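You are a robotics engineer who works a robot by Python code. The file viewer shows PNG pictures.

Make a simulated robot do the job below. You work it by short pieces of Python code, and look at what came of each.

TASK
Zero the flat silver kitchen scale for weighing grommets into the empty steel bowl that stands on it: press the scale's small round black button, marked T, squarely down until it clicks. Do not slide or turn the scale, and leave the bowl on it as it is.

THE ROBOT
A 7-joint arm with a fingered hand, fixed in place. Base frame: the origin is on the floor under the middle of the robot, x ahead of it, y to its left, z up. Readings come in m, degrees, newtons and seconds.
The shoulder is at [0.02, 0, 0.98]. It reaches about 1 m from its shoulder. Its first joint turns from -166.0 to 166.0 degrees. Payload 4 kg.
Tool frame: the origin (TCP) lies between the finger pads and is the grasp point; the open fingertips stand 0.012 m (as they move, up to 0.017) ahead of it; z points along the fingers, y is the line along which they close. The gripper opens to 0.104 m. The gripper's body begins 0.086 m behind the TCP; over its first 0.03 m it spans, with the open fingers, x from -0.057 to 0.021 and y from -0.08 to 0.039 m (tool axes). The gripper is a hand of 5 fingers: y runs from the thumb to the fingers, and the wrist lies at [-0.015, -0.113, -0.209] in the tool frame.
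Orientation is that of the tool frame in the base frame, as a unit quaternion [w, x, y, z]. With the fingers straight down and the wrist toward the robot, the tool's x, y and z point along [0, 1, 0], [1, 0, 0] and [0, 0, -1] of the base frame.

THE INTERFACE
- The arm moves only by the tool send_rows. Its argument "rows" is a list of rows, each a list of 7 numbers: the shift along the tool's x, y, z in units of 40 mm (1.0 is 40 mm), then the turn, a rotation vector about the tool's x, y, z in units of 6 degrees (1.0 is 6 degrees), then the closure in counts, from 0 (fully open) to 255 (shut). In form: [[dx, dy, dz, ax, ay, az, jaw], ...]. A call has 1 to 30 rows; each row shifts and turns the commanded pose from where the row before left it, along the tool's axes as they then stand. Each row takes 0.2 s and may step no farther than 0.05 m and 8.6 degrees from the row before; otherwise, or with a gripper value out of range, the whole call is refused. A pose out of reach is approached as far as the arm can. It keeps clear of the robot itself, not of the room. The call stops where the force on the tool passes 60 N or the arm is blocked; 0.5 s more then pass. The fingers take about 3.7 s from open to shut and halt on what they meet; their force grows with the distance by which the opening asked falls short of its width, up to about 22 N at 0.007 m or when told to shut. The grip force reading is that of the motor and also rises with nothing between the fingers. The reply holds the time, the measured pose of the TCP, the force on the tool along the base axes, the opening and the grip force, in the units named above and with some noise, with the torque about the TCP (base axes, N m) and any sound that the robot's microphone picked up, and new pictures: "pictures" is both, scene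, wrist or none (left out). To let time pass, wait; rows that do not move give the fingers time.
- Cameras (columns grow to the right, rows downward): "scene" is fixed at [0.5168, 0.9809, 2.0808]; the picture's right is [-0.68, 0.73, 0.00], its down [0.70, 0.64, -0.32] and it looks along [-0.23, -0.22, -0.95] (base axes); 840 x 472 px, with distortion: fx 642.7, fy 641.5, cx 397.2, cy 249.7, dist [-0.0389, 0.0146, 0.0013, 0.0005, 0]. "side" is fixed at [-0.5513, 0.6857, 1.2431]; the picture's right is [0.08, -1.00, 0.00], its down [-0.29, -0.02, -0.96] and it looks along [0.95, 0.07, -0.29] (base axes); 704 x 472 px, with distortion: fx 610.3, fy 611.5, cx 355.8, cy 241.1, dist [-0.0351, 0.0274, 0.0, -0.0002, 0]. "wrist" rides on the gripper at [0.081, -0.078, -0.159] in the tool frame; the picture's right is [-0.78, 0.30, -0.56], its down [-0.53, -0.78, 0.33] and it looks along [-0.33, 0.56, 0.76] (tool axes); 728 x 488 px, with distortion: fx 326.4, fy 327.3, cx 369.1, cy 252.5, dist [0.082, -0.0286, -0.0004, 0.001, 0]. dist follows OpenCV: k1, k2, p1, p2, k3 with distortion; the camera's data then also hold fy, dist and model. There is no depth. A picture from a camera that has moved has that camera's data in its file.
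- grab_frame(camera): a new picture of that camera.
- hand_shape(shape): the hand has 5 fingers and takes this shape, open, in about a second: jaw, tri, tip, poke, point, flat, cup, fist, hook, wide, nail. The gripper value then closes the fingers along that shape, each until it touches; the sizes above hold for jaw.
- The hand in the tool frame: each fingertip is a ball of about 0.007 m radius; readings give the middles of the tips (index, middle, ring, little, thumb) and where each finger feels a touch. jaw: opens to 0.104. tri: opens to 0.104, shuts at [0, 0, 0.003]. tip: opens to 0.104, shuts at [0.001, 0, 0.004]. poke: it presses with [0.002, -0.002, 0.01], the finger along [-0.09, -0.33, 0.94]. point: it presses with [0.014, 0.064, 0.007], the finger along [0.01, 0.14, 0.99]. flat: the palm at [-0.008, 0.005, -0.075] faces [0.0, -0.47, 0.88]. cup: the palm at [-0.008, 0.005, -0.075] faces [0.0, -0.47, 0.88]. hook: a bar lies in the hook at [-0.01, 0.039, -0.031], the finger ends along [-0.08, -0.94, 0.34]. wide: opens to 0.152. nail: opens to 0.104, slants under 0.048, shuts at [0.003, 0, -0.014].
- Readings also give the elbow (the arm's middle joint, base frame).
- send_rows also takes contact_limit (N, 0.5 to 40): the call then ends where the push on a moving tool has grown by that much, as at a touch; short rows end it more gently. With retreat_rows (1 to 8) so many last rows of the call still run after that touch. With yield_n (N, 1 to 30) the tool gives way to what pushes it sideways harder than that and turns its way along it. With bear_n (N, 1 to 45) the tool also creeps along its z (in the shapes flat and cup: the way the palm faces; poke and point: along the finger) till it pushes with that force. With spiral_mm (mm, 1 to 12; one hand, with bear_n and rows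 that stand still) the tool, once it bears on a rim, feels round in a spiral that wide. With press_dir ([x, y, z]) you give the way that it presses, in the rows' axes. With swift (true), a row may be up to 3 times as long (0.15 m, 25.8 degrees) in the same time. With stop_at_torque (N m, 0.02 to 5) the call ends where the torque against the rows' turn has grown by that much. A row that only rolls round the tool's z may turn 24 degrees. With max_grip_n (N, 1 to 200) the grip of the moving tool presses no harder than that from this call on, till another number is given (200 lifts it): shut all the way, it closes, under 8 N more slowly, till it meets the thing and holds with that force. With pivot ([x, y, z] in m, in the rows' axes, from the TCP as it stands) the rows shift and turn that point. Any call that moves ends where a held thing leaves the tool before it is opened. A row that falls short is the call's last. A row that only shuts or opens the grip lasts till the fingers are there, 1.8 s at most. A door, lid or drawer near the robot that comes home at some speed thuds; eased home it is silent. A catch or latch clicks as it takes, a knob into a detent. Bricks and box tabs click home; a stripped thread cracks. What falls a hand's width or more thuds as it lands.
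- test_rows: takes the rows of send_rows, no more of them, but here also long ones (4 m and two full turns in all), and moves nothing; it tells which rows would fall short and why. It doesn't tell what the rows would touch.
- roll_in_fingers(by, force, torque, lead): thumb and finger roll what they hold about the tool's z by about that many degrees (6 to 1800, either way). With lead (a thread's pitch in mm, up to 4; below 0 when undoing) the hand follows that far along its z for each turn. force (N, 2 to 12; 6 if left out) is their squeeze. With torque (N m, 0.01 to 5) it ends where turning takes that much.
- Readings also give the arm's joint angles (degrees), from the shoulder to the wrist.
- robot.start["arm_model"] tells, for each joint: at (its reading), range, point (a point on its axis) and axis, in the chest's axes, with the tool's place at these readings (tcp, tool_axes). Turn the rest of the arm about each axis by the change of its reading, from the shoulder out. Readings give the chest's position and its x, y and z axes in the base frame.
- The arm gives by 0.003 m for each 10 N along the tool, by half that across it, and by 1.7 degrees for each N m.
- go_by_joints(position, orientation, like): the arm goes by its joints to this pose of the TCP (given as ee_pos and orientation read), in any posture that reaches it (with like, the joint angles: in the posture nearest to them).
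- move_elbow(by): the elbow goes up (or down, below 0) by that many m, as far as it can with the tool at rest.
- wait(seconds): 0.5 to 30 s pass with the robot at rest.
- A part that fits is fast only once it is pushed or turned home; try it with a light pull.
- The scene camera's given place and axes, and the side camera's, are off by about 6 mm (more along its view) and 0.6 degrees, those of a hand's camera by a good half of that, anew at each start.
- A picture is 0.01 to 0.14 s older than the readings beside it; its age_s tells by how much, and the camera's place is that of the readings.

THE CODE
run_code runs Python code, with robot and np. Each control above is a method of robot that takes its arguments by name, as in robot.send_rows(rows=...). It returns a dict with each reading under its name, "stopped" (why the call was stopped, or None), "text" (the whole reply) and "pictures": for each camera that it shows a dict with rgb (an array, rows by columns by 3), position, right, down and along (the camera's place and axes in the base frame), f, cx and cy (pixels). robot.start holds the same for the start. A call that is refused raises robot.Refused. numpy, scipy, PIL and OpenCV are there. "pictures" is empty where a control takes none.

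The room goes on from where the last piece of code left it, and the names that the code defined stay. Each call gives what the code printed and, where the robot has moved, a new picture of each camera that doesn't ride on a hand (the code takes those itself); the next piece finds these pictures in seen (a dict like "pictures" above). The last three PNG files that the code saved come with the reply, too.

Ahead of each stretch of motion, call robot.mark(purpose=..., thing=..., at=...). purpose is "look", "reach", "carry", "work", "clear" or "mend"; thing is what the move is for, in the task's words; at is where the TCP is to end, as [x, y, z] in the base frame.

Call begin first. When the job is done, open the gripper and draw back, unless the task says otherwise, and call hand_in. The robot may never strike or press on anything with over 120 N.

Request:
begin()

```text
The code runs in /workdir/runs/start0.
clock: 0.0
ee_pos: [0.3164, 0.4588, 1.0801]
orientation: [0.0, 0.707, 0.707, 0.0]
contact_force: [0.0, 0.3, -1.0]
moment: [0.01, 0.04, 0.0]
width: 0.1036
finger_force: 0.1
shape: jaw
fingertips: [[0.0065, 0.0582, 0.0025], [-0.0104, 0.0583, 0.0034], [-0.0275, 0.059, 0.0006], [-0.0424, 0.0572, -0.0188], [-0.0001, -0.059, 0.0019]]
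joint angles: [-99.1, 19.9, -42.0, 82.3, -20.7, 64.9, 66.9]
elbow: [-0.0003, 0.1285, 1.3367]
chest position: [-0.0008, -0.0004, 0.9793]
chest axes: [[1.0, 0.0, 0.0], [0.0, 1.0, 0.0], [0.0, 0.0, 1.0]]
at 0 s; pictures: scene, side
```

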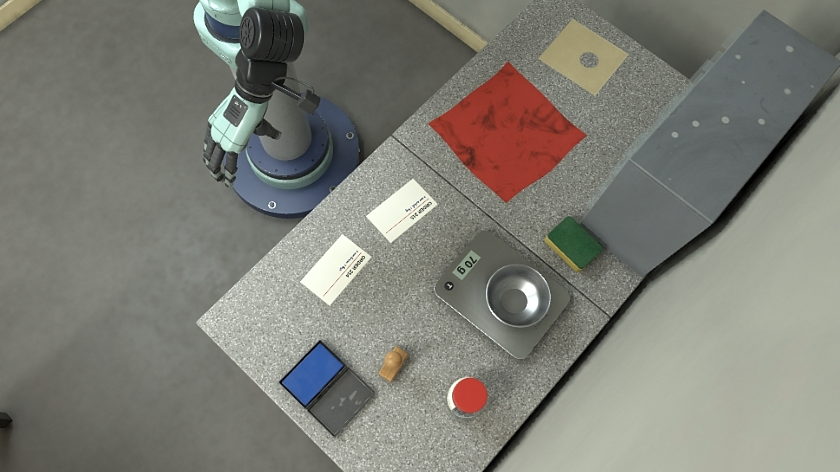

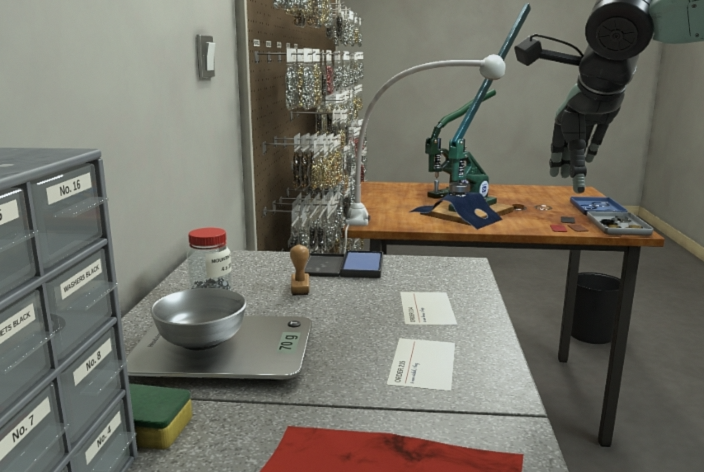

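```python
import numpy as np, cv2
from PIL import Image
print(robot.start.keys())
print(robot.start["arm_model"])
P={}
for c in ["scene","side","wrist"]:
    r=robot.grab_frame(camera=c)
    p=r["pictures"][c]; P[c]=p
    print(c,{k:v for k,v in p.items() if k!="rgb"})
def crop(p,x0,y0,x1,y1,s,name):
    im=Image.fromarray(np.asarray(p["rgb"]).astype(np.uint8)).crop((x0,y0,x1,y1)).resize(((x1-x0)*s,(y1-y0)*s),Image.BICUBIC); im.save(name)
crop(P["scene"],420,215,590,370,6,"a.png")
crop(P["side"],110,270,330,400,5,"b.png")
crop(P["wrist"],0,0,728,488,1,"c.png")
```

```text
dict_keys(['stopped', 'text', 'clock', 'ee_pos', 'orientation', 'contact_force', 'moment', 'width', 'finger_force', 'shape', 'fingertips', 'joint angles', 'elbow', 'chest position', 'chest axes', 'pictures', 'arm_model'])
{'at': [-99.09, 19.89, -42.02, 82.32, -20.65, 64.92, 66.94], 'range': [[-164.0, 164.0], [-84.0, 118.0], [-147.0, 147.0], [2.0, 152.0], [-164.0, 164.0], [-115.0, 115.0], [-172.0, 172.0]], 'point': [[0.02, 0.0, -0.19], [0.02, 0.0, 0.0], [0.0139, 0.0383, 0.1072], [-0.0004, 0.1277, 0.3573], [0.065, 0.229, 0.3421], [0.2042, 0.4444, 0.3099], [0.2463, 0.4444, 0.254]], 'axis': [[0.0, 0.0, -1.0], [-0.9874, -0.158, 0.0], [-0.0538, 0.336, 0.9403], [-0.8331, 0.5041, -0.2278], [0.5384, 0.8334, -0.1249], [-0.7348, 0.3918, -0.5537], [0.6018, 0.0001, -0.7986]], 'slides': [False, False, False, False, False, False, False], 'tcp': [0.3176, 0.4594, 0.1006], 'tool_axes': [[0.0, 1.0, 0.0001], [1.0, 0.0, 0.0], [0.0, 0.0001, -1.0]]}
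scene {'position': array([0.5168, 0.9809, 2.0808]), 'right': array([-0.6799,  0.7333,  0.    ]), 'down': array([ 0.6951,  0.6444, -0.3187]), 'along': array([-0.2337, -0.2167, -0.9478]), 'f': 642.7, 'cx': 397.2, 'cy': 249.7, 'fy': 641.5, 'dist': array([-0.0389,  0.0146,  0.0013,  0.0005,  0.    ]), 'model': 'radial', 'age_s': 0.086}
side {'position': array([-0.5513,  0.6857,  1.2431]), 'right': array([ 0.0762, -0.9971,  0.    ]), 'down': array([-0.2897, -0.0221, -0.9569]), 'along': array([ 0.9541,  0.073 , -0.2905]), 'f': 610.3, 'cx': 355.8, 'cy': 241.1, 'fy': 611.5, 'dist': array([-0.0351,  0.0274,  0.    , -0.0002,  0.    ]), 'model': 'radial', 'age_s': 0.079}
wrist {'position': array([0.2388, 0.5411, 1.2393]), 'right': array([ 0.2976, -0.7755,  0.5568]), 'down': array([-0.7757, -0.5364, -0.3324]), 'along': array([ 0.5565, -0.333 , -0.7612]), 'f': 326.4, 'cx': 369.1, 'cy': 252.5, 'fy': 327.3, 'dist': array([ 0.082 , -0.0286, -0.0004,  0.001 ,  0.    ]), 'model': 'radial', 'age_s': 0.035}
at 0 s; pictures: a.png, b.png, c.png
```

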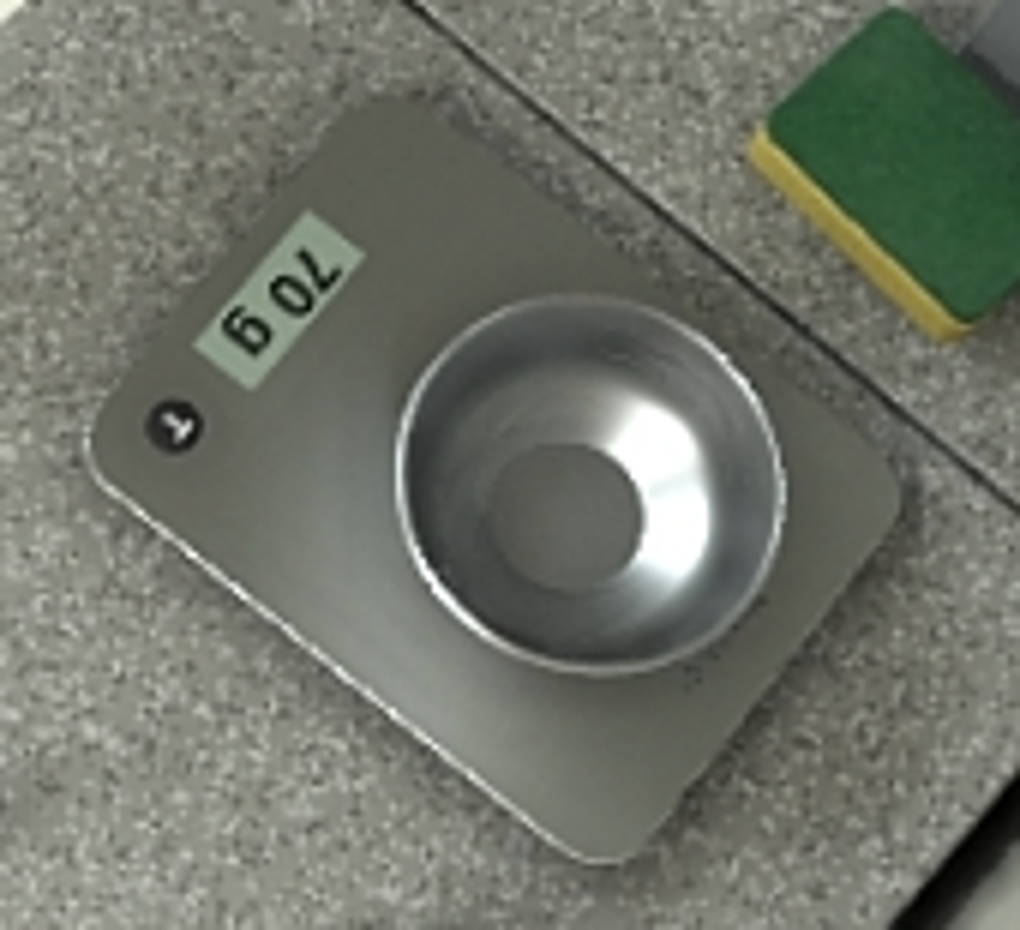

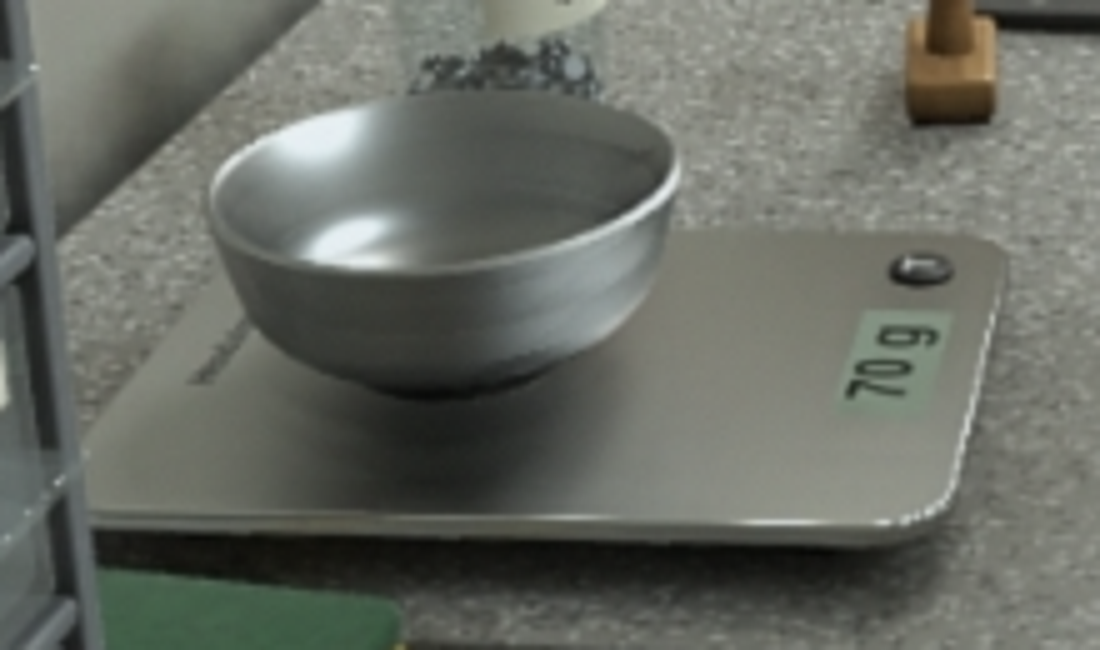

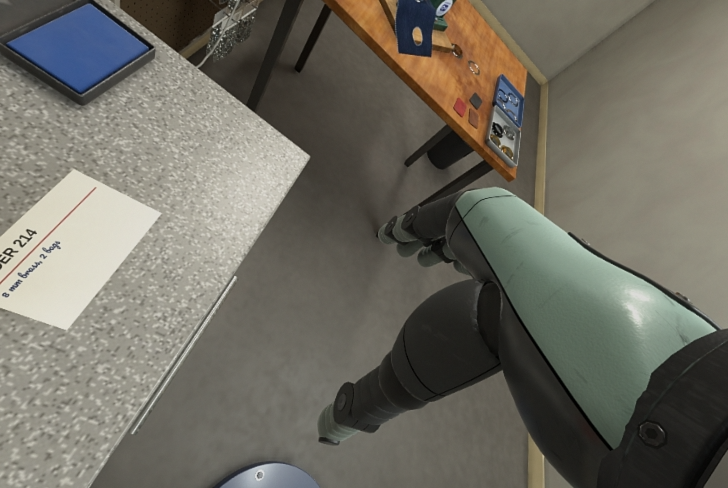

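```python
def ray(p,u,v):
    K=np.array([[p["f"],0,p["cx"]],[0,p["fy"],p["cy"]],[0,0,1]])
    x,y=cv2.undistortPoints(np.array([[[u,v]]],float),K,np.array(p["dist"],float))[0,0]
    d=x*p["right"]+y*p["down"]+p["along"]; return np.array(p["position"]),d/np.linalg.norm(d)
def proj(p,X):
    K=np.array([[p["f"],0,p["cx"]],[0,p["fy"],p["cy"]],[0,0,1]])
    d=np.atleast_2d(X)-p["position"]
    c=np.stack([d@p["right"],d@p["down"],d@p["along"]],1)
    return cv2.projectPoints(c,np.zeros(3),np.zeros(3),K,np.array(p["dist"],float))[0][:,0]
def tri(rs):
    A=np.zeros((3,3));b=np.zeros(3)
    for o,d in rs:
        M=np.eye(3)-np.outer(d,d);A+=M;b+=M@o
    X=np.linalg.solve(A,b)
    return X,[np.linalg.norm(np.cross(X-o,d)) for o,d in rs]
def onz(r,z):
    o,d=r; return o+d*(z-o[2])/d[2]
sc=lambda x,y:(420+(x+.5)/6-.5,215+(y+.5)/6-.5)
sd=lambda x,y:(110+(x+.5)/5-.5,270+(y+.5)/5-.5)
pts={"btn":(sc(176,426),sd(921,266)),
"d1":(sc(193,346),sd(952,312)),"d2":(sc(250,391),sd(865,310)),"d3":(sc(366,255),sd(835,417)),"d4":(sc(309,209),sd(927,420)),
"bowl":(sc(591,484),sd(444,183)),
"corner":((197,321),(487,258)),
"c214a":((342,234),(457,324)),"c214b":((301,283),(446,292)),"c214c":((329,306),(401,292)),
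"c215a":((413,179),(452,390)),"c215b":((366,216),(454,342))}
for k,(a,b) in pts.items():
    X,e=tri([ray(P["scene"],*a),ray(P["side"],*b)]); print(k,X.round(4),np.round(e,4))
crop(P["scene"],180,160,460,340,4,"a.png")
crop(P["side"],270,240,530,410,4,"b.png")
```

```text
btn [0.2098 0.8303 0.8921] [0.0008 0.0008]
d1 [0.1854 0.8171 0.8903] [0.0002 0.0002]
d2 [0.1844 0.8404 0.8905] [0.0002 0.0002]
d3 [0.124  0.8371 0.8899] [0.0009 0.0009]
d4 [0.1245 0.8137 0.8898] [0.0005 0.0005]
bowl [0.1495 0.9414 0.9385] [0.0009 0.0009]
corner [0.5865 0.5183 0.8681] [0.0009 0.0009]
c214a [0.2693 0.6009 0.8711] [0.0002 0.0002]
c214b [0.3966 0.6107 0.8696] [0.002 0.002]
c214c [0.3921 0.6842 0.8695] [0.0013 0.0013]
c215a [0.0833 0.6226 0.8714] [0.0008 0.0008]
c215b [0.2088 0.6097 0.8719] [0.0004 0.0004]
at 0 s; pictures: a.png, b.png
```

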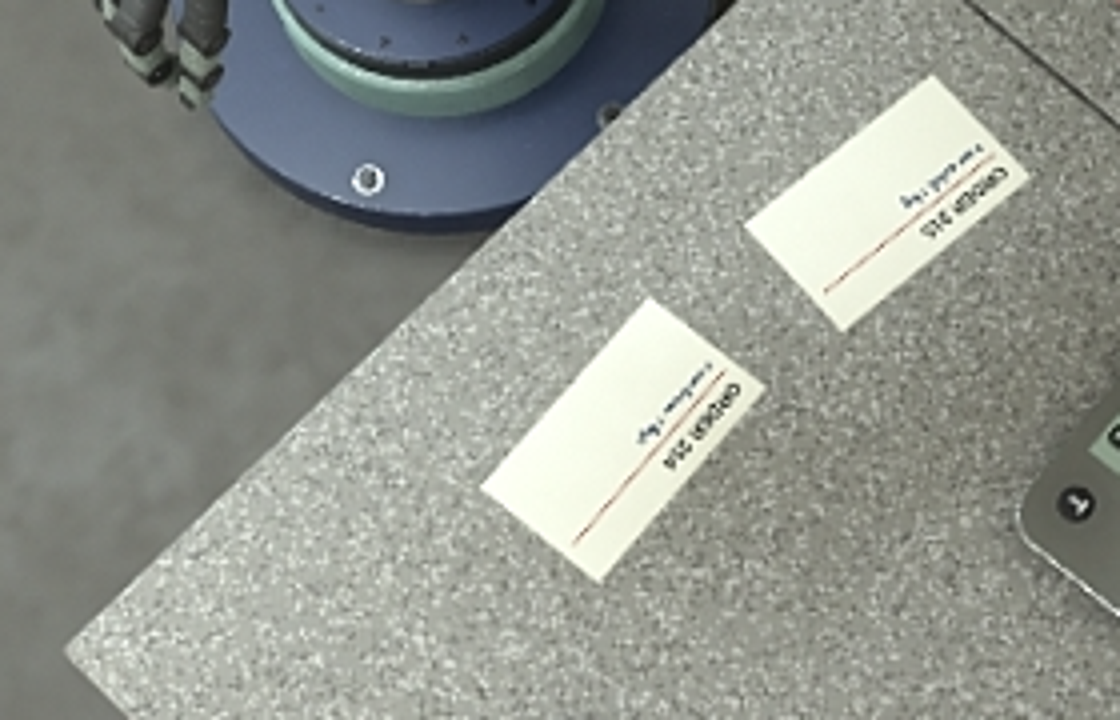

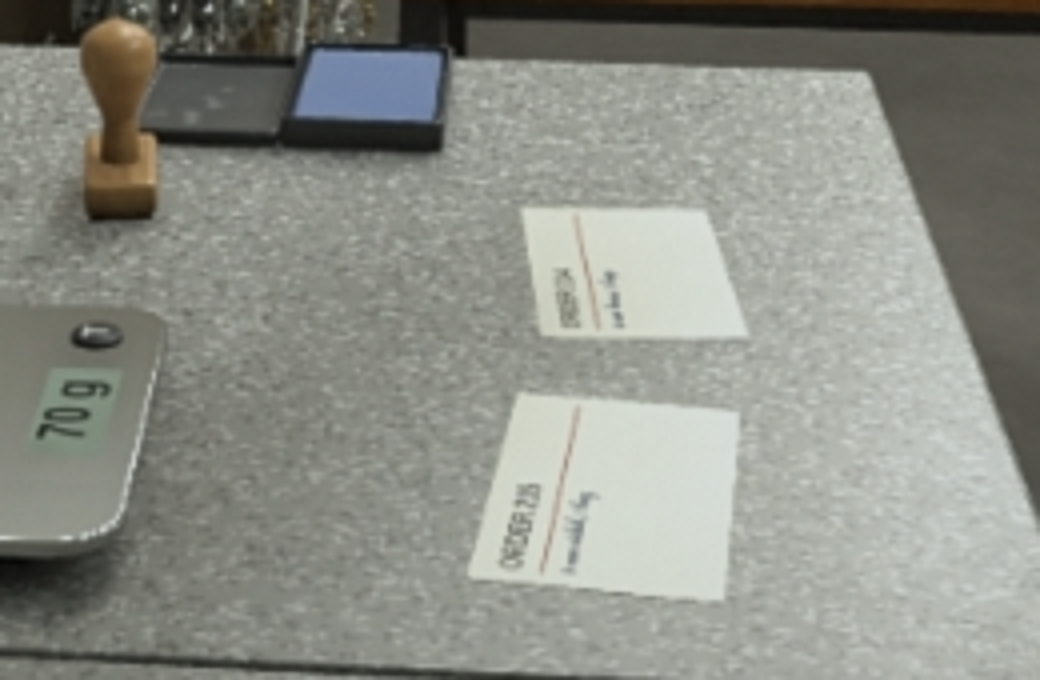

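```python
from scipy.spatial.transform import Rotation as Rot, Slerp
B=np.array([0.2098,0.8303,0.8921])
robot.mark(purpose="reach",thing="the scale's round black T button",at=[0.21,0.83,0.95])
r=robot.hand_shape(shape="poke"); print(r["text"]); last=r
w=robot.grab_frame(camera="wrist")["pictures"]["wrist"]; W0=w
crop(w,0,0,728,488,2,"c.png")
```

```text
clock: 1.6
ee_pos: [0.3163, 0.4588, 1.0801]
orientation: [0.0, 0.707, 0.707, 0.0]
contact_force: [-0.9, 0.2, 1.5]
moment: [0.0, 0.01, -0.02]
width: 0.0001
finger_force: 0.0
shape: poke
fingertips: [[0.0009, 0.0071, 0.0044], [-0.0089, -0.0038, -0.0448], [-0.0247, -0.0068, -0.0516], [-0.0391, -0.0087, -0.058], [0.0113, 0.0005, -0.0382]]
joint angles: [-99.1, 19.9, -42.0, 82.3, -20.7, 64.9, 67.0]
elbow: [-0.0003, 0.1285, 1.3367]
chest position: [-0.0008, -0.0004, 0.9793]
chest axes: [[1.0, 0.0, 0.0], [0.0, 1.0, 0.0], [0.0, 0.0, 1.0]]
at 2 s; pictures: scene, side, c.png
```

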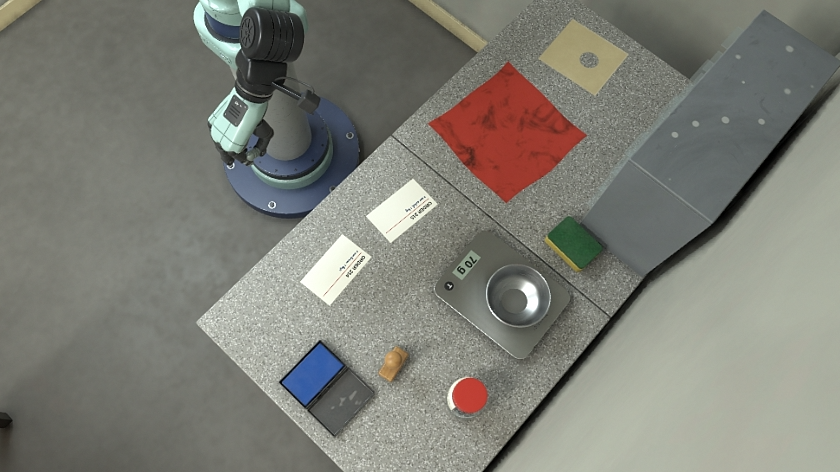

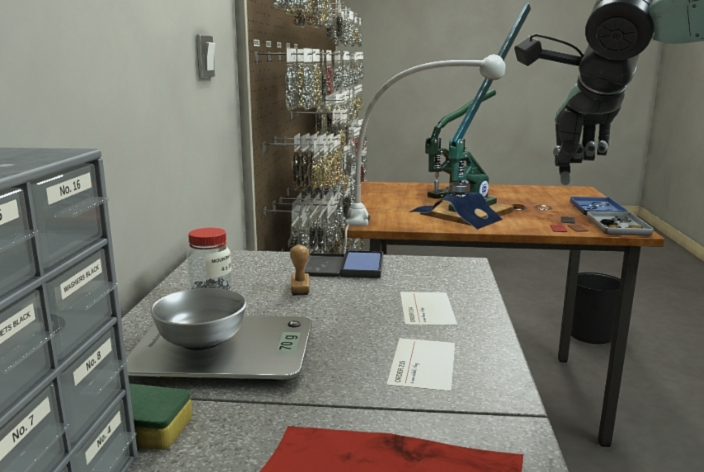

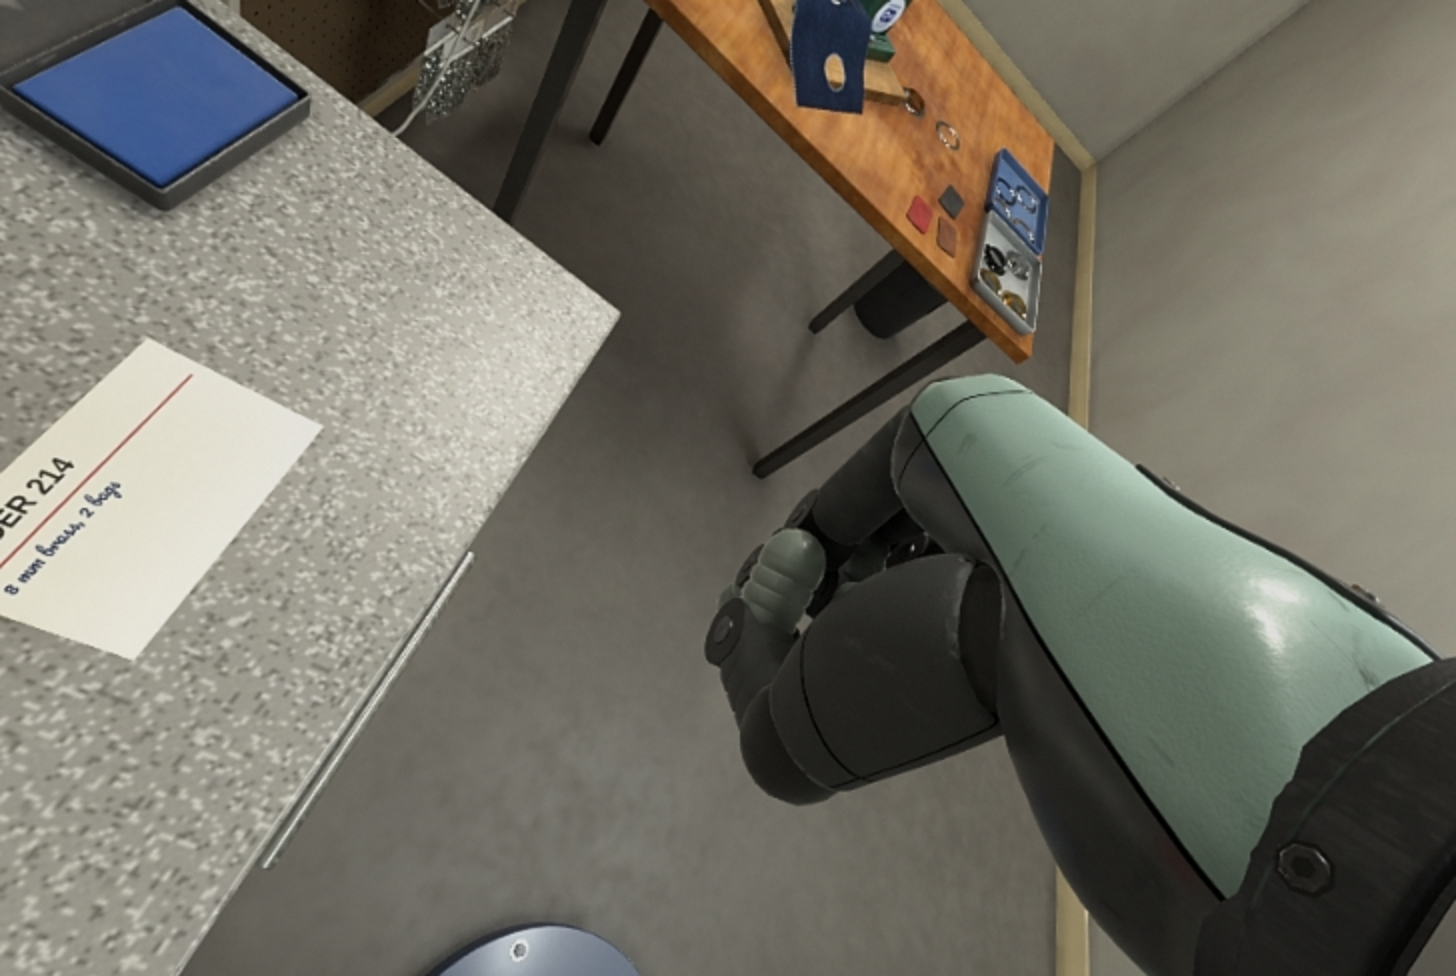

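```python
r=robot.grab_frame(camera="side"); print(r["text"]); S1=r["pictures"]["side"]
r=robot.grab_frame(camera="scene"); C1=r["pictures"]["scene"]
def Rof(r):
    q=r["orientation"]; return Rot.from_quat([q[1],q[2],q[3],q[0]])
def overlay(p,pts,box,s,name):
    x0,y0,x1,y1=box
    im=np.array(Image.fromarray(np.asarray(p["rgb"]).astype(np.uint8)).crop(box).resize(((x1-x0)*s,(y1-y0)*s),Image.BICUBIC))
    for X,rad in pts:
        u,v=proj(p,X)[0]; d=(np.array(X)-p["position"])@p["along"]
        c=(int(round((u-x0+.5)*s-.5)),int(round((v-y0+.5)*s-.5)))
        cv2.circle(im,c,max(1,int(rad/d*p["f"]*s)),(255,0,0),1); cv2.circle(im,c,1,(255,255,0),-1)
    Image.fromarray(im).save(name)
R0=Rof(last); p0=np.array(last["ee_pos"])
tips=p0+R0.apply(np.array(last["fingertips"]))
overlay(S1,[(t,0.007) for t in tips],(535,100,635,200),9,"a.png")
overlay(C1,[(t,0.007) for t in tips],(195,95,295,195),9,"b.png")
wc=lambda x,y:((x+.5)/2-.5,(y+.5)/2-.5)
s4=lambda x,y:(180+(x+.5)/4-.5,160+(y+.5)/4-.5)
d4=lambda x,y:(270+(x+.5)/4-.5,240+(y+.5)/4-.5)
for k,a,b,c in [("corner",s4(65,650),d4(867,71),wc(621,314)),("a",s4(650,297),d4(749,337),wc(133,660)),("b",s4(482,487),d4(705,209),wc(322,427)),("c",s4(598,581),d4(522,208),wc(147,337))]:
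    X,e=tri([ray(P["scene"],*a),ray(P["side"],*b)])
    print(k,X.round(4),np.round(e,4),"wrist on same z",onz(ray(W0,*c),X[2]).round(4))
fdir=np.array([-0.09,-0.33,0.94]);fdir/=np.linalg.norm(fdir)
def Rtarget(az):
    a=np.radians(az); y=np.array([np.cos(a),np.sin(a),0]); z=np.array([0,0,-1.]); x=np.cross(y,z)
    Rb=Rot.from_matrix(np.stack([x,y,z],1))
    ax=np.cross(fdir,[0,0,1]); ang=np.arcsin(np.linalg.norm(ax))
    return Rb*Rot.from_rotvec(ax/np.linalg.norm(ax)*ang)
def rows_from(poses,p,R,jaw=0):
    rows=[]
    for pn,Rn in poses:
        rows.append([*(R.inv().apply(pn-p)/0.04),*(np.degrees((R.inv()*Rn).as_rotvec())/6),jaw]); p,R=pn,Rn
    return [[float(v) for v in r] for r in rows]
def line(p,R,p1,R1,n):
    sl=Slerp([0,1],Rot.concatenate([R,R1])); out=[]
    for i in range(1,n+1):
        t=i/n; s=min(1,t*t*(3-2*t)); out.append((p+(p1-p)*s,sl(s)))
    return out
tipc=np.array(last["fingertips"][0])
for az in [30,45,60,75,90]:
    R1=Rtarget(az); p1=B+[0,0,0.007+0.05]-R1.apply(tipc)
    poses=line(p0,R0,p1,R1,18)+[(p1-[0,0,0.03],R1),(p1-[0,0,0.06],R1)]
    print(az,p1.round(3),"wrist",(p1+R1.apply([-0.015,-0.113,-0.209])).round(3),"cam",(p1+R1.apply([0.081,-0.078,-0.159])).round(3),robot.test_rows(rows=rows_from(poses,p0,R0))["text"])
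```

```text
taken
corner [0.5894 0.5189 0.8685] [0.0006 0.0006] wrist on same z [0.592  0.5222 0.8685]
a [0.269  0.601  0.8715] [0.0003 0.0003] wrist on same z [0.2712 0.6057 0.8715]
b [0.3955 0.6093 0.8708] [0.0002 0.0002] wrist on same z [0.398  0.6141 0.8708]
c [0.3905 0.6844 0.8711] [0. 0.] wrist on same z [0.3937 0.6903 0.8711]
30 [0.203 0.825 0.951] wrist [0.067 0.71  1.109] cam [0.059 0.82  1.082] every row is in reach
fingertips at the last pose, as now bent (base frame): [[0.211, 0.831, 0.889], [0.196, 0.806, 0.932], [0.199, 0.789, 0.936], [0.203, 0.775, 0.938], [0.191, 0.826, 0.928]]
45 [0.205 0.824 0.951] wrist [0.104 0.677 1.109] cam [0.067 0.781 1.082] every row is in reach
fingertips at the last pose, as now bent (base frame): [[0.211, 0.831, 0.889], [0.203, 0.803, 0.932], [0.21, 0.787, 0.935], [0.218, 0.775, 0.938], [0.192, 0.821, 0.928]]
60 [0.207 0.823 0.951] wrist [0.147 0.655 1.109] cam [0.085 0.746 1.082] every row is in reach
fingertips at the last pose, as now bent (base frame): [[0.211, 0.831, 0.889], [0.211, 0.802, 0.932], [0.222, 0.788, 0.936], [0.232, 0.779, 0.939], [0.196, 0.817, 0.929]]
75 [0.209 0.822 0.951] wrist [0.194 0.644 1.109] cam [0.111 0.717 1.082] every row is in reach
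fingertips at the last pose, as now bent (base frame): [[0.211, 0.831, 0.889], [0.218, 0.802, 0.932], [0.233, 0.792, 0.936], [0.245, 0.786, 0.938], [0.2, 0.813, 0.928]]
90 [0.211 0.822 0.951] wrist [0.243 0.647 1.109] cam [0.143 0.695 1.082] every row is in reach
fingertips at the last pose, as now bent (base frame): [[0.211, 0.831, 0.889], [0.225, 0.805, 0.932], [0.242, 0.799, 0.936], [0.255, 0.796, 0.939], [0.205, 0.811, 0.928]]
at 2 s; pictures: scene, side, a.png, b.png
```

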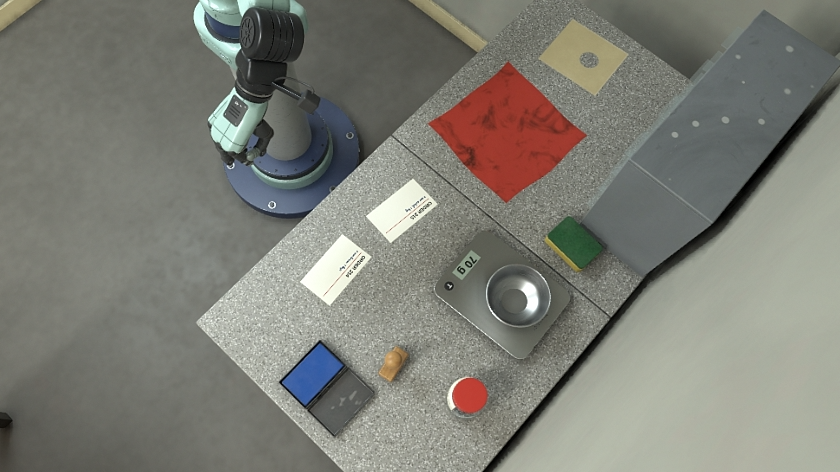

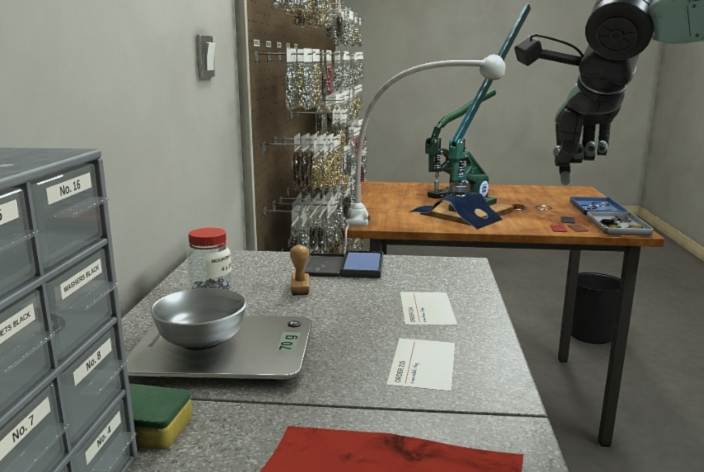

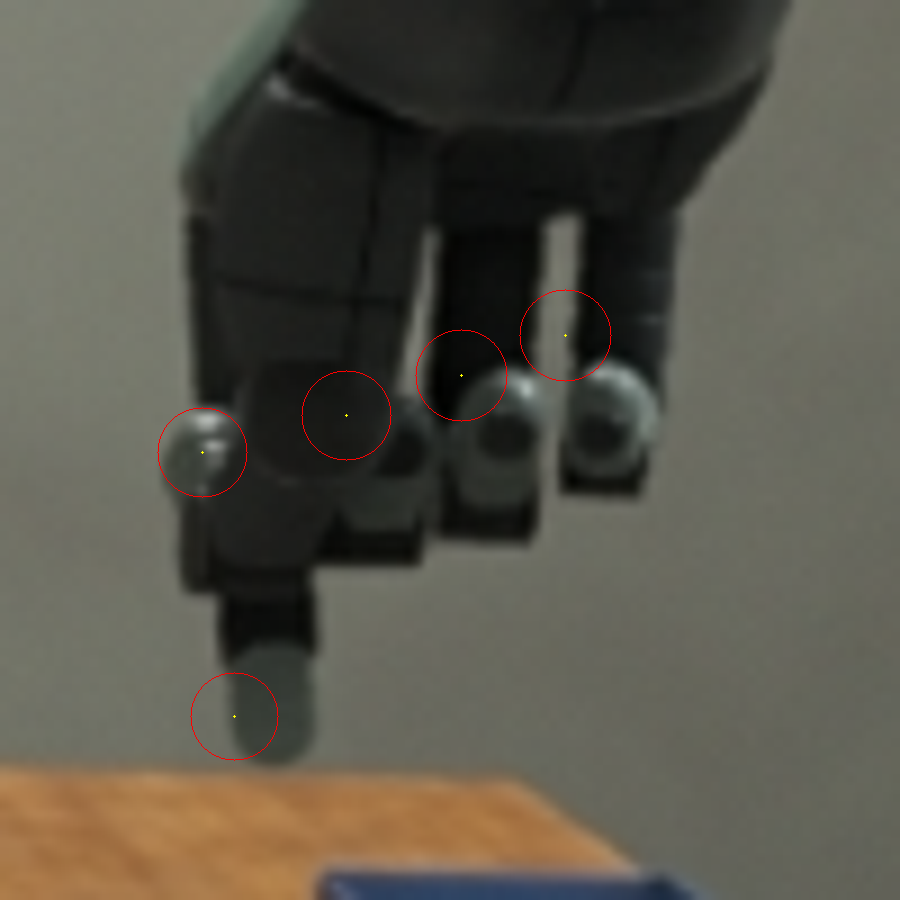

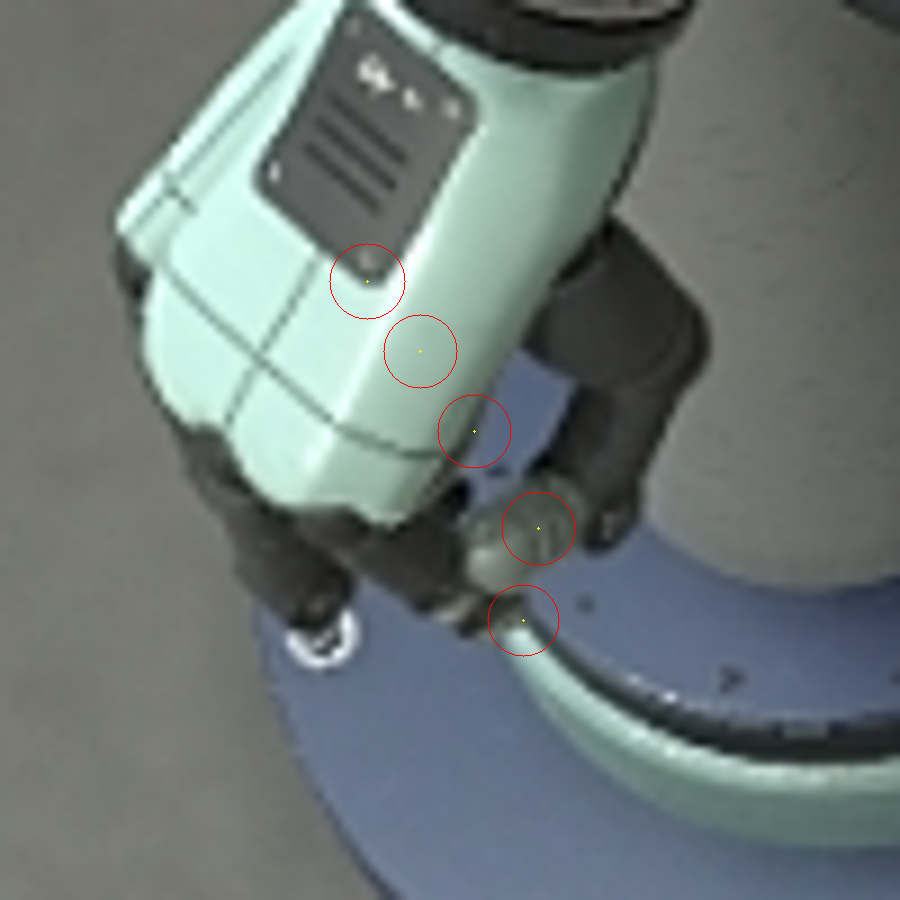

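```python
B1=B+[0.003,0.006,0]
R1=Rtarget(60); p1=B1+[0,0,0.007+0.04]-R1.apply(tipc)
robot.mark(purpose="reach",thing="the scale's round black T button",at=[float(v) for v in p1])
r=robot.send_rows(rows=rows_from(line(p0,R0,p1,R1,16),p0,R0),pictures="both"); print(r["text"]); last=r
print(p1)
Q={c:robot.grab_frame(camera=c)["pictures"][c] for c in ["scene","side","wrist"]}
Rn=Rof(last); pn=np.array(last["ee_pos"]); tips=pn+Rn.apply(np.array(last["fingertips"])); print(tips)
overlay(Q["side"],[(tips[0],0.007),(B1,0.009)],(245,250,345,350),9,"a.png")
overlay(Q["scene"],[(tips[0],0.007),(B1,0.009)],(400,230,500,330),9,"b.png")
overlay(Q["wrist"],[(tips[0],0.007),(tips[4],0.007),(B1,0.009)],(200,200,460,460),4,"c.png")
```

```text
clock: 5.3
ee_pos: [0.2113, 0.8301, 0.9417]
orientation: [0.001, 0.255, 0.951, 0.173]
contact_force: [0.4, 0.3, -0.5]
moment: [0.0, 0.0, 0.03]
width: 0.0001
finger_force: 0.2
shape: poke
fingertips: [[0.0029, -0.0005, 0.0028], [-0.0092, -0.0049, -0.0472], [-0.0253, -0.0075, -0.0561], [-0.0369, -0.0083, -0.0623], [0.006, -0.0034, -0.0408]]
joint angles: [-83.6, 54.6, -10.7, 51.3, -17.0, 20.7, 36.6]
elbow: [0.0578, 0.3088, 1.2018]
joints allow a turn about the tool's z of: [50.0, -70.0]
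chest position: [-0.0008, -0.0004, 0.9793]
chest axes: [[1.0, 0.0, 0.0], [0.0, 1.0, 0.0], [0.0, 0.0, 1.0]]
[0.20975521 0.82865931 0.94081149]
[[0.20878744 0.83202395 0.93915334]
 [0.21266939 0.8061461  0.98366219]
 [0.22461058 0.79329506 0.98978092]
 [0.23375384 0.78497509 0.99434369]
 [0.20075214 0.81684721 0.97945323]]
at 5 s; pictures: scene, side, a.png, b.png, c.png
```

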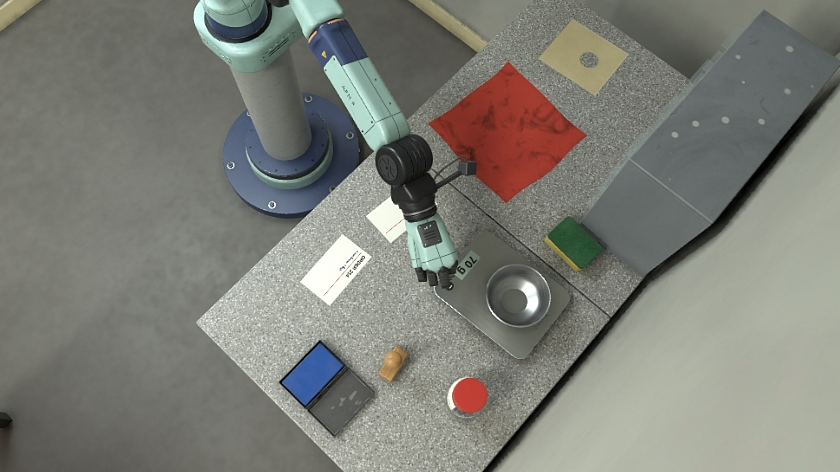

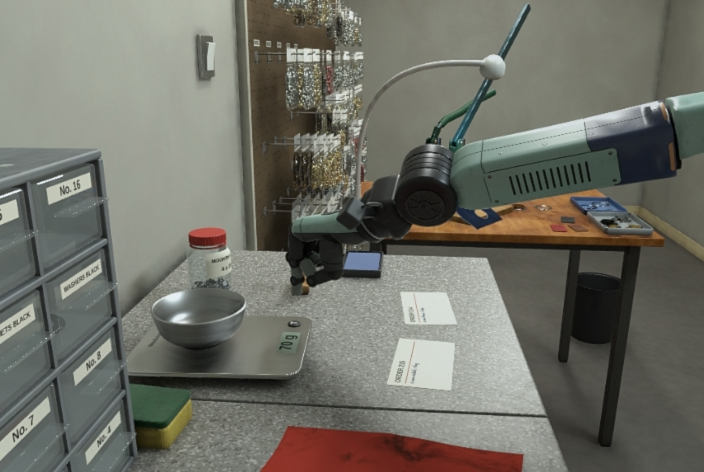

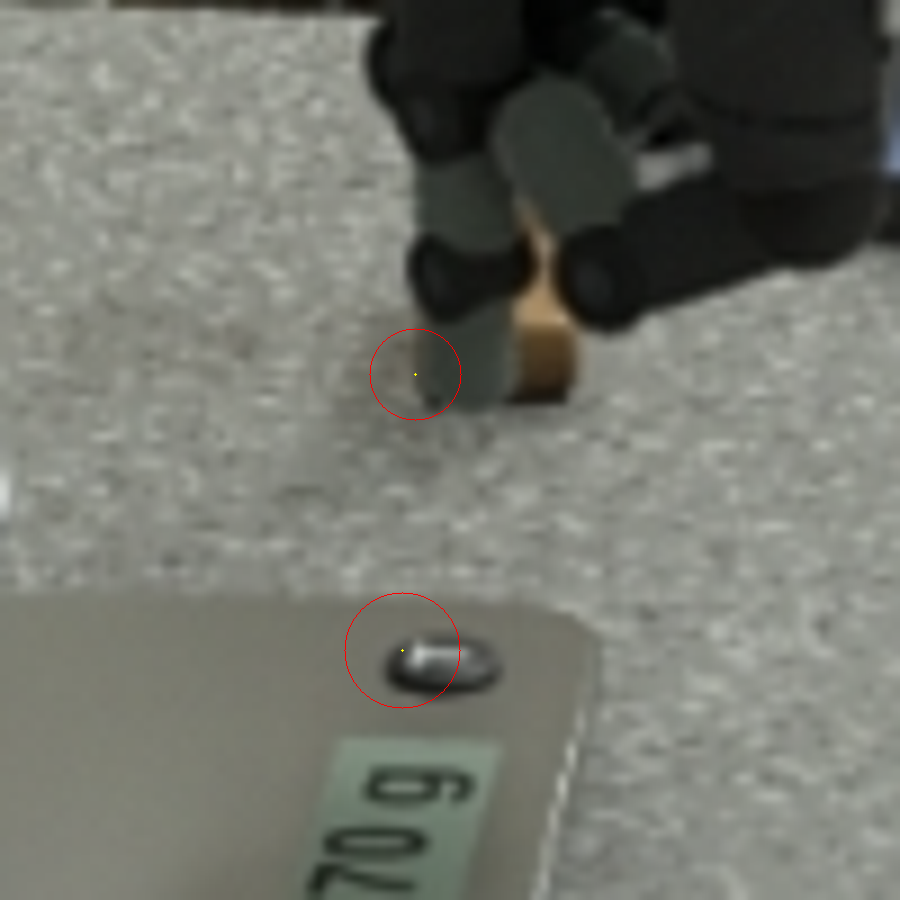

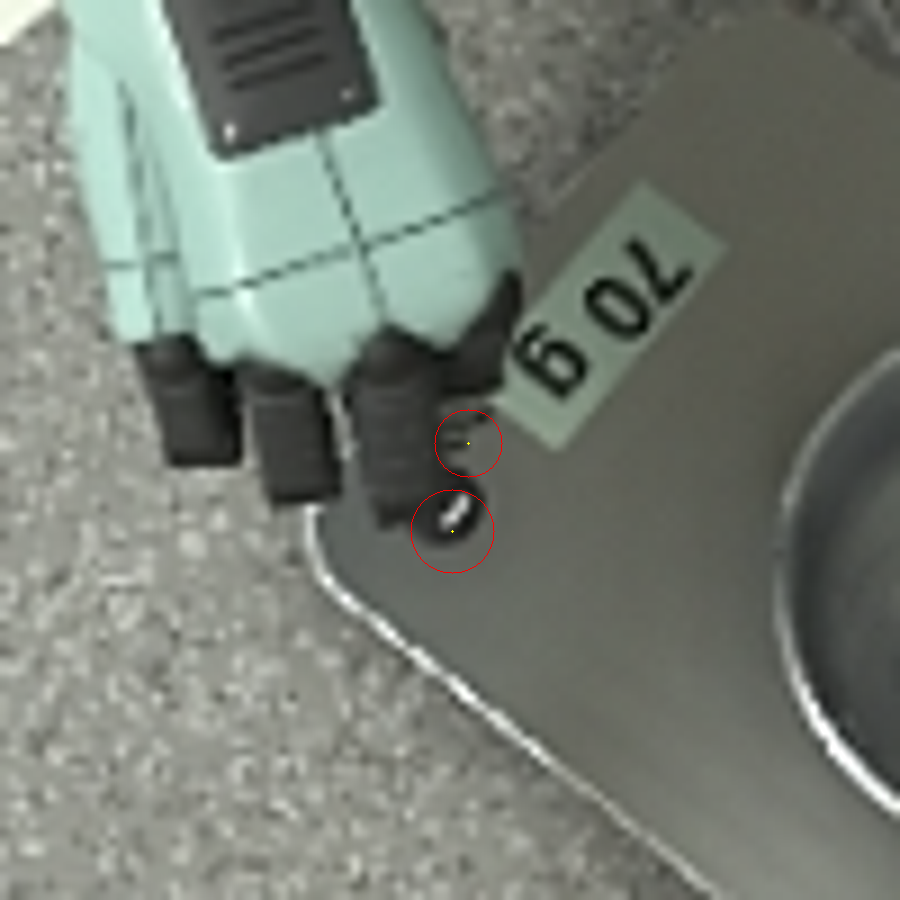

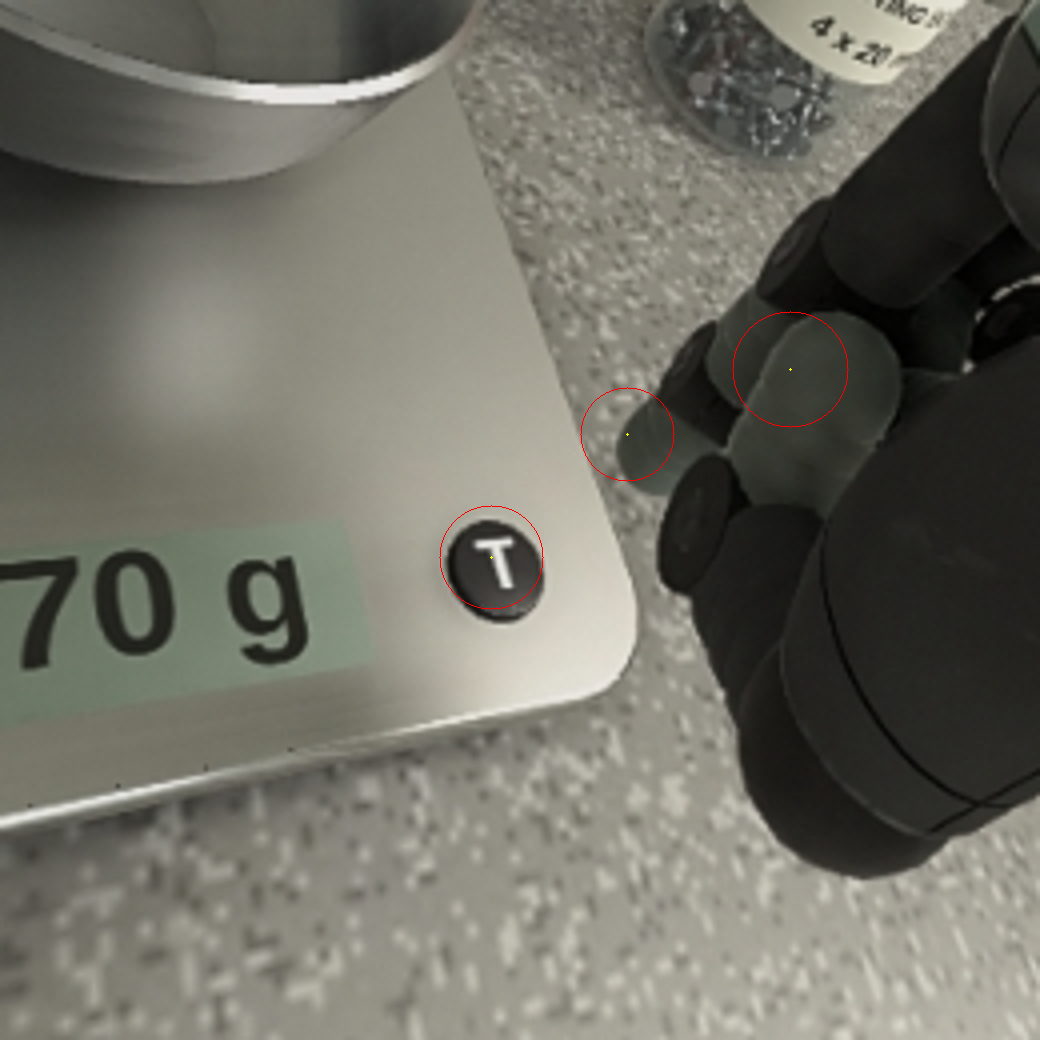

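```python
def camR(p): return np.stack([p["right"],p["down"],p["along"]],1)
# hand-eye (given) from the start
Rs=Rof(robot.start); ps=np.array(robot.start["ee_pos"])
Rtc=Rs.inv().as_matrix()@camR(P["wrist"]); ttc=Rs.inv().apply(P["wrist"]["position"]-ps); print(ttc)
def tool_from_cam(p):
    R=Rot.from_matrix(camR(p)@Rtc.T); return p["position"]-R.apply(ttc),R
Ws=[robot.grab_frame(camera="wrist")["pictures"]["wrist"] for _ in range(4)]
for w in [Q["wrist"]]+Ws:
    pp,RR=tool_from_cam(w); print(pp.round(4),np.degrees((R1.inv()*RR).as_rotvec()).round(2))
def avg(c,n=6):
    fs=[robot.grab_frame(camera=c)["pictures"][c] for _ in range(n)]
    p=dict(fs[-1]); p["rgb"]=np.mean([np.asarray(f["rgb"],float) for f in fs],0); return p
A={c:avg(c) for c in ["scene","side","wrist"]}
def gam(p,g=0.6):
    q=dict(p); q["rgb"]=255*(p["rgb"]/255)**g; return q
crop(gam(A["side"]),270,265,330,335,14,"a.png")
crop(gam(A["scene"]),415,245,485,305,14,"b.png")
crop(gam(A["wrist"]),270,260,440,380,7,"c.png")
```

```text
[ 0.0823 -0.0776 -0.1592]
[0.2132 0.8264 0.9402] [ 0.13 -0.2   0.14]
[0.2132 0.8264 0.9402] [ 0.13 -0.2   0.14]
[0.2132 0.8264 0.9402] [ 0.13 -0.2   0.14]
[0.2132 0.8264 0.9402] [ 0.13 -0.2   0.14]
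[0.2132 0.8264 0.9402] [ 0.13 -0.2   0.14]
at 5 s; pictures: a.png, b.png, c.png
```

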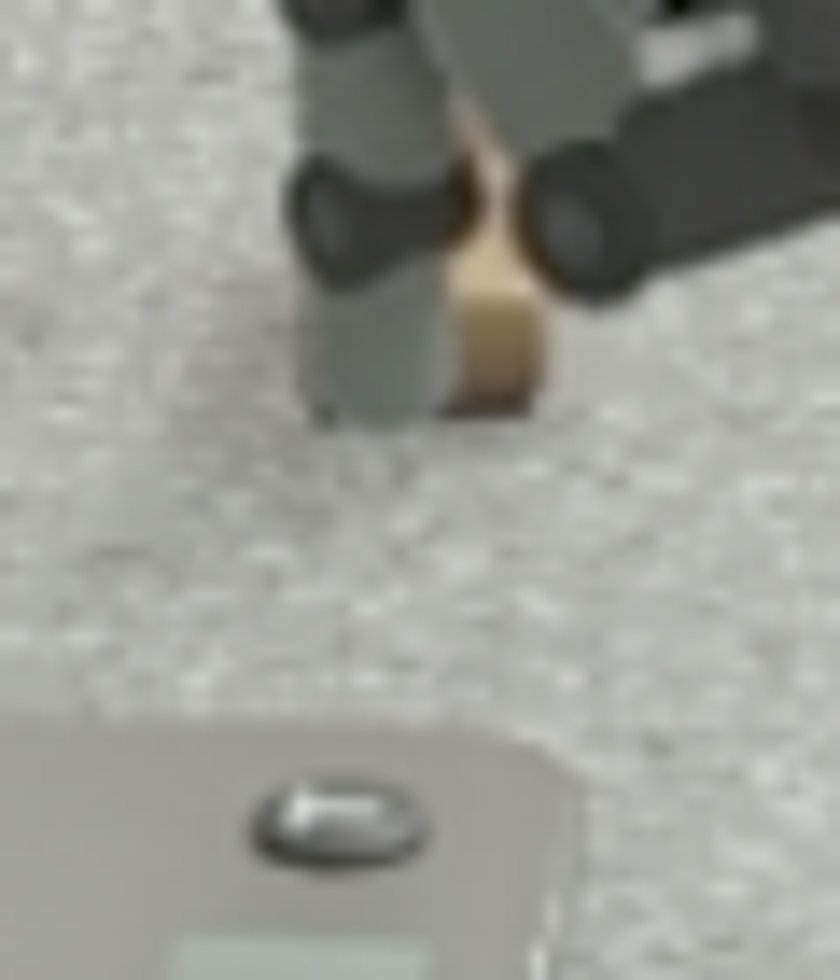

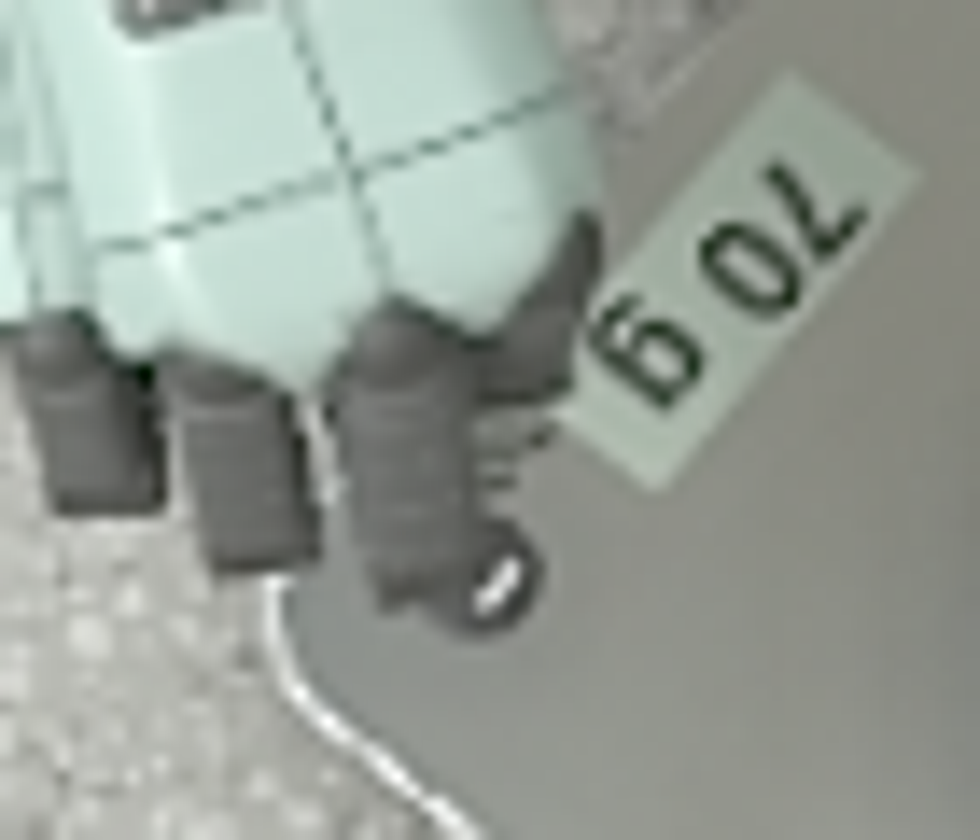

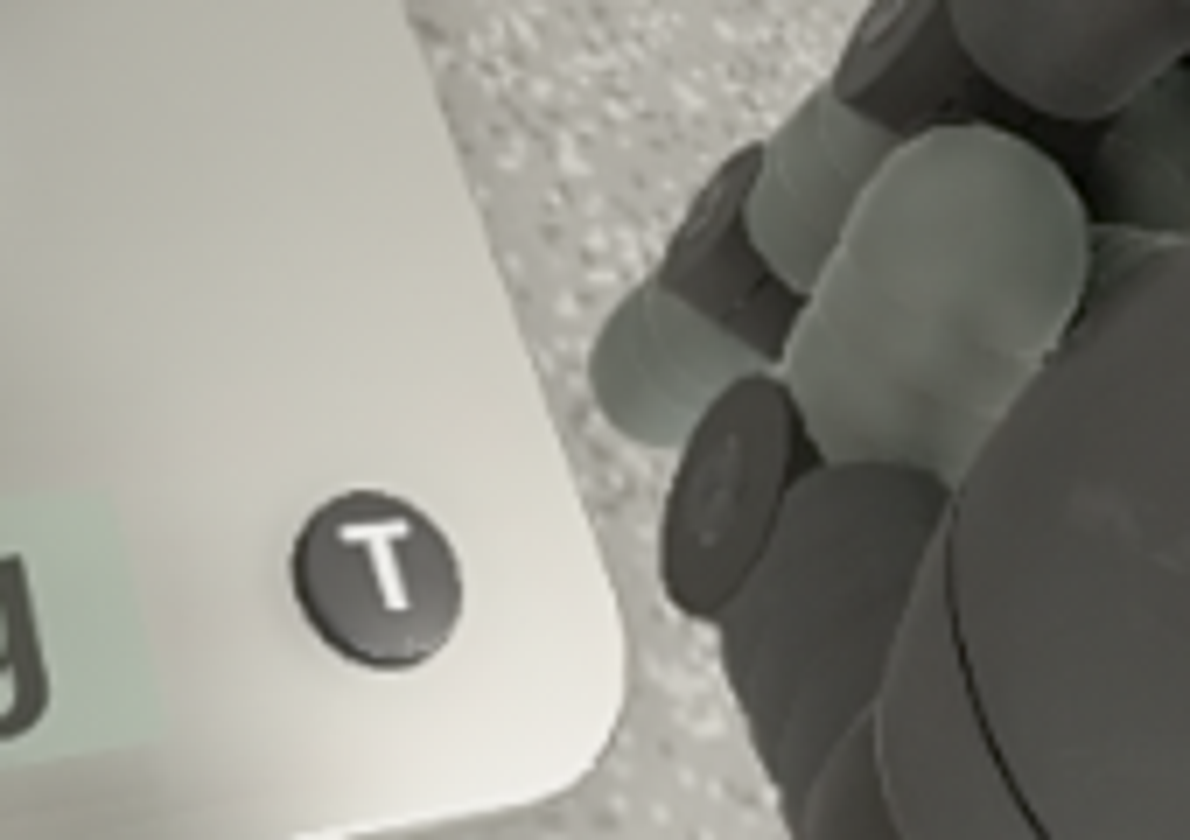

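```python
crop(A["wrist"],0,0,728,488,2,"c.png")
crop(A["wrist"],130,300,370,440,5,"b.png")
crop(A["side"],265,310,325,365,14,"a.png")
print(A["wrist"]["position"], pn+Rn.apply(ttc))
```

```text
[0.0897 0.7517 1.0718] [0.08771775 0.75488026 1.07288349]
at 5 s; pictures: c.png, b.png, a.png
```

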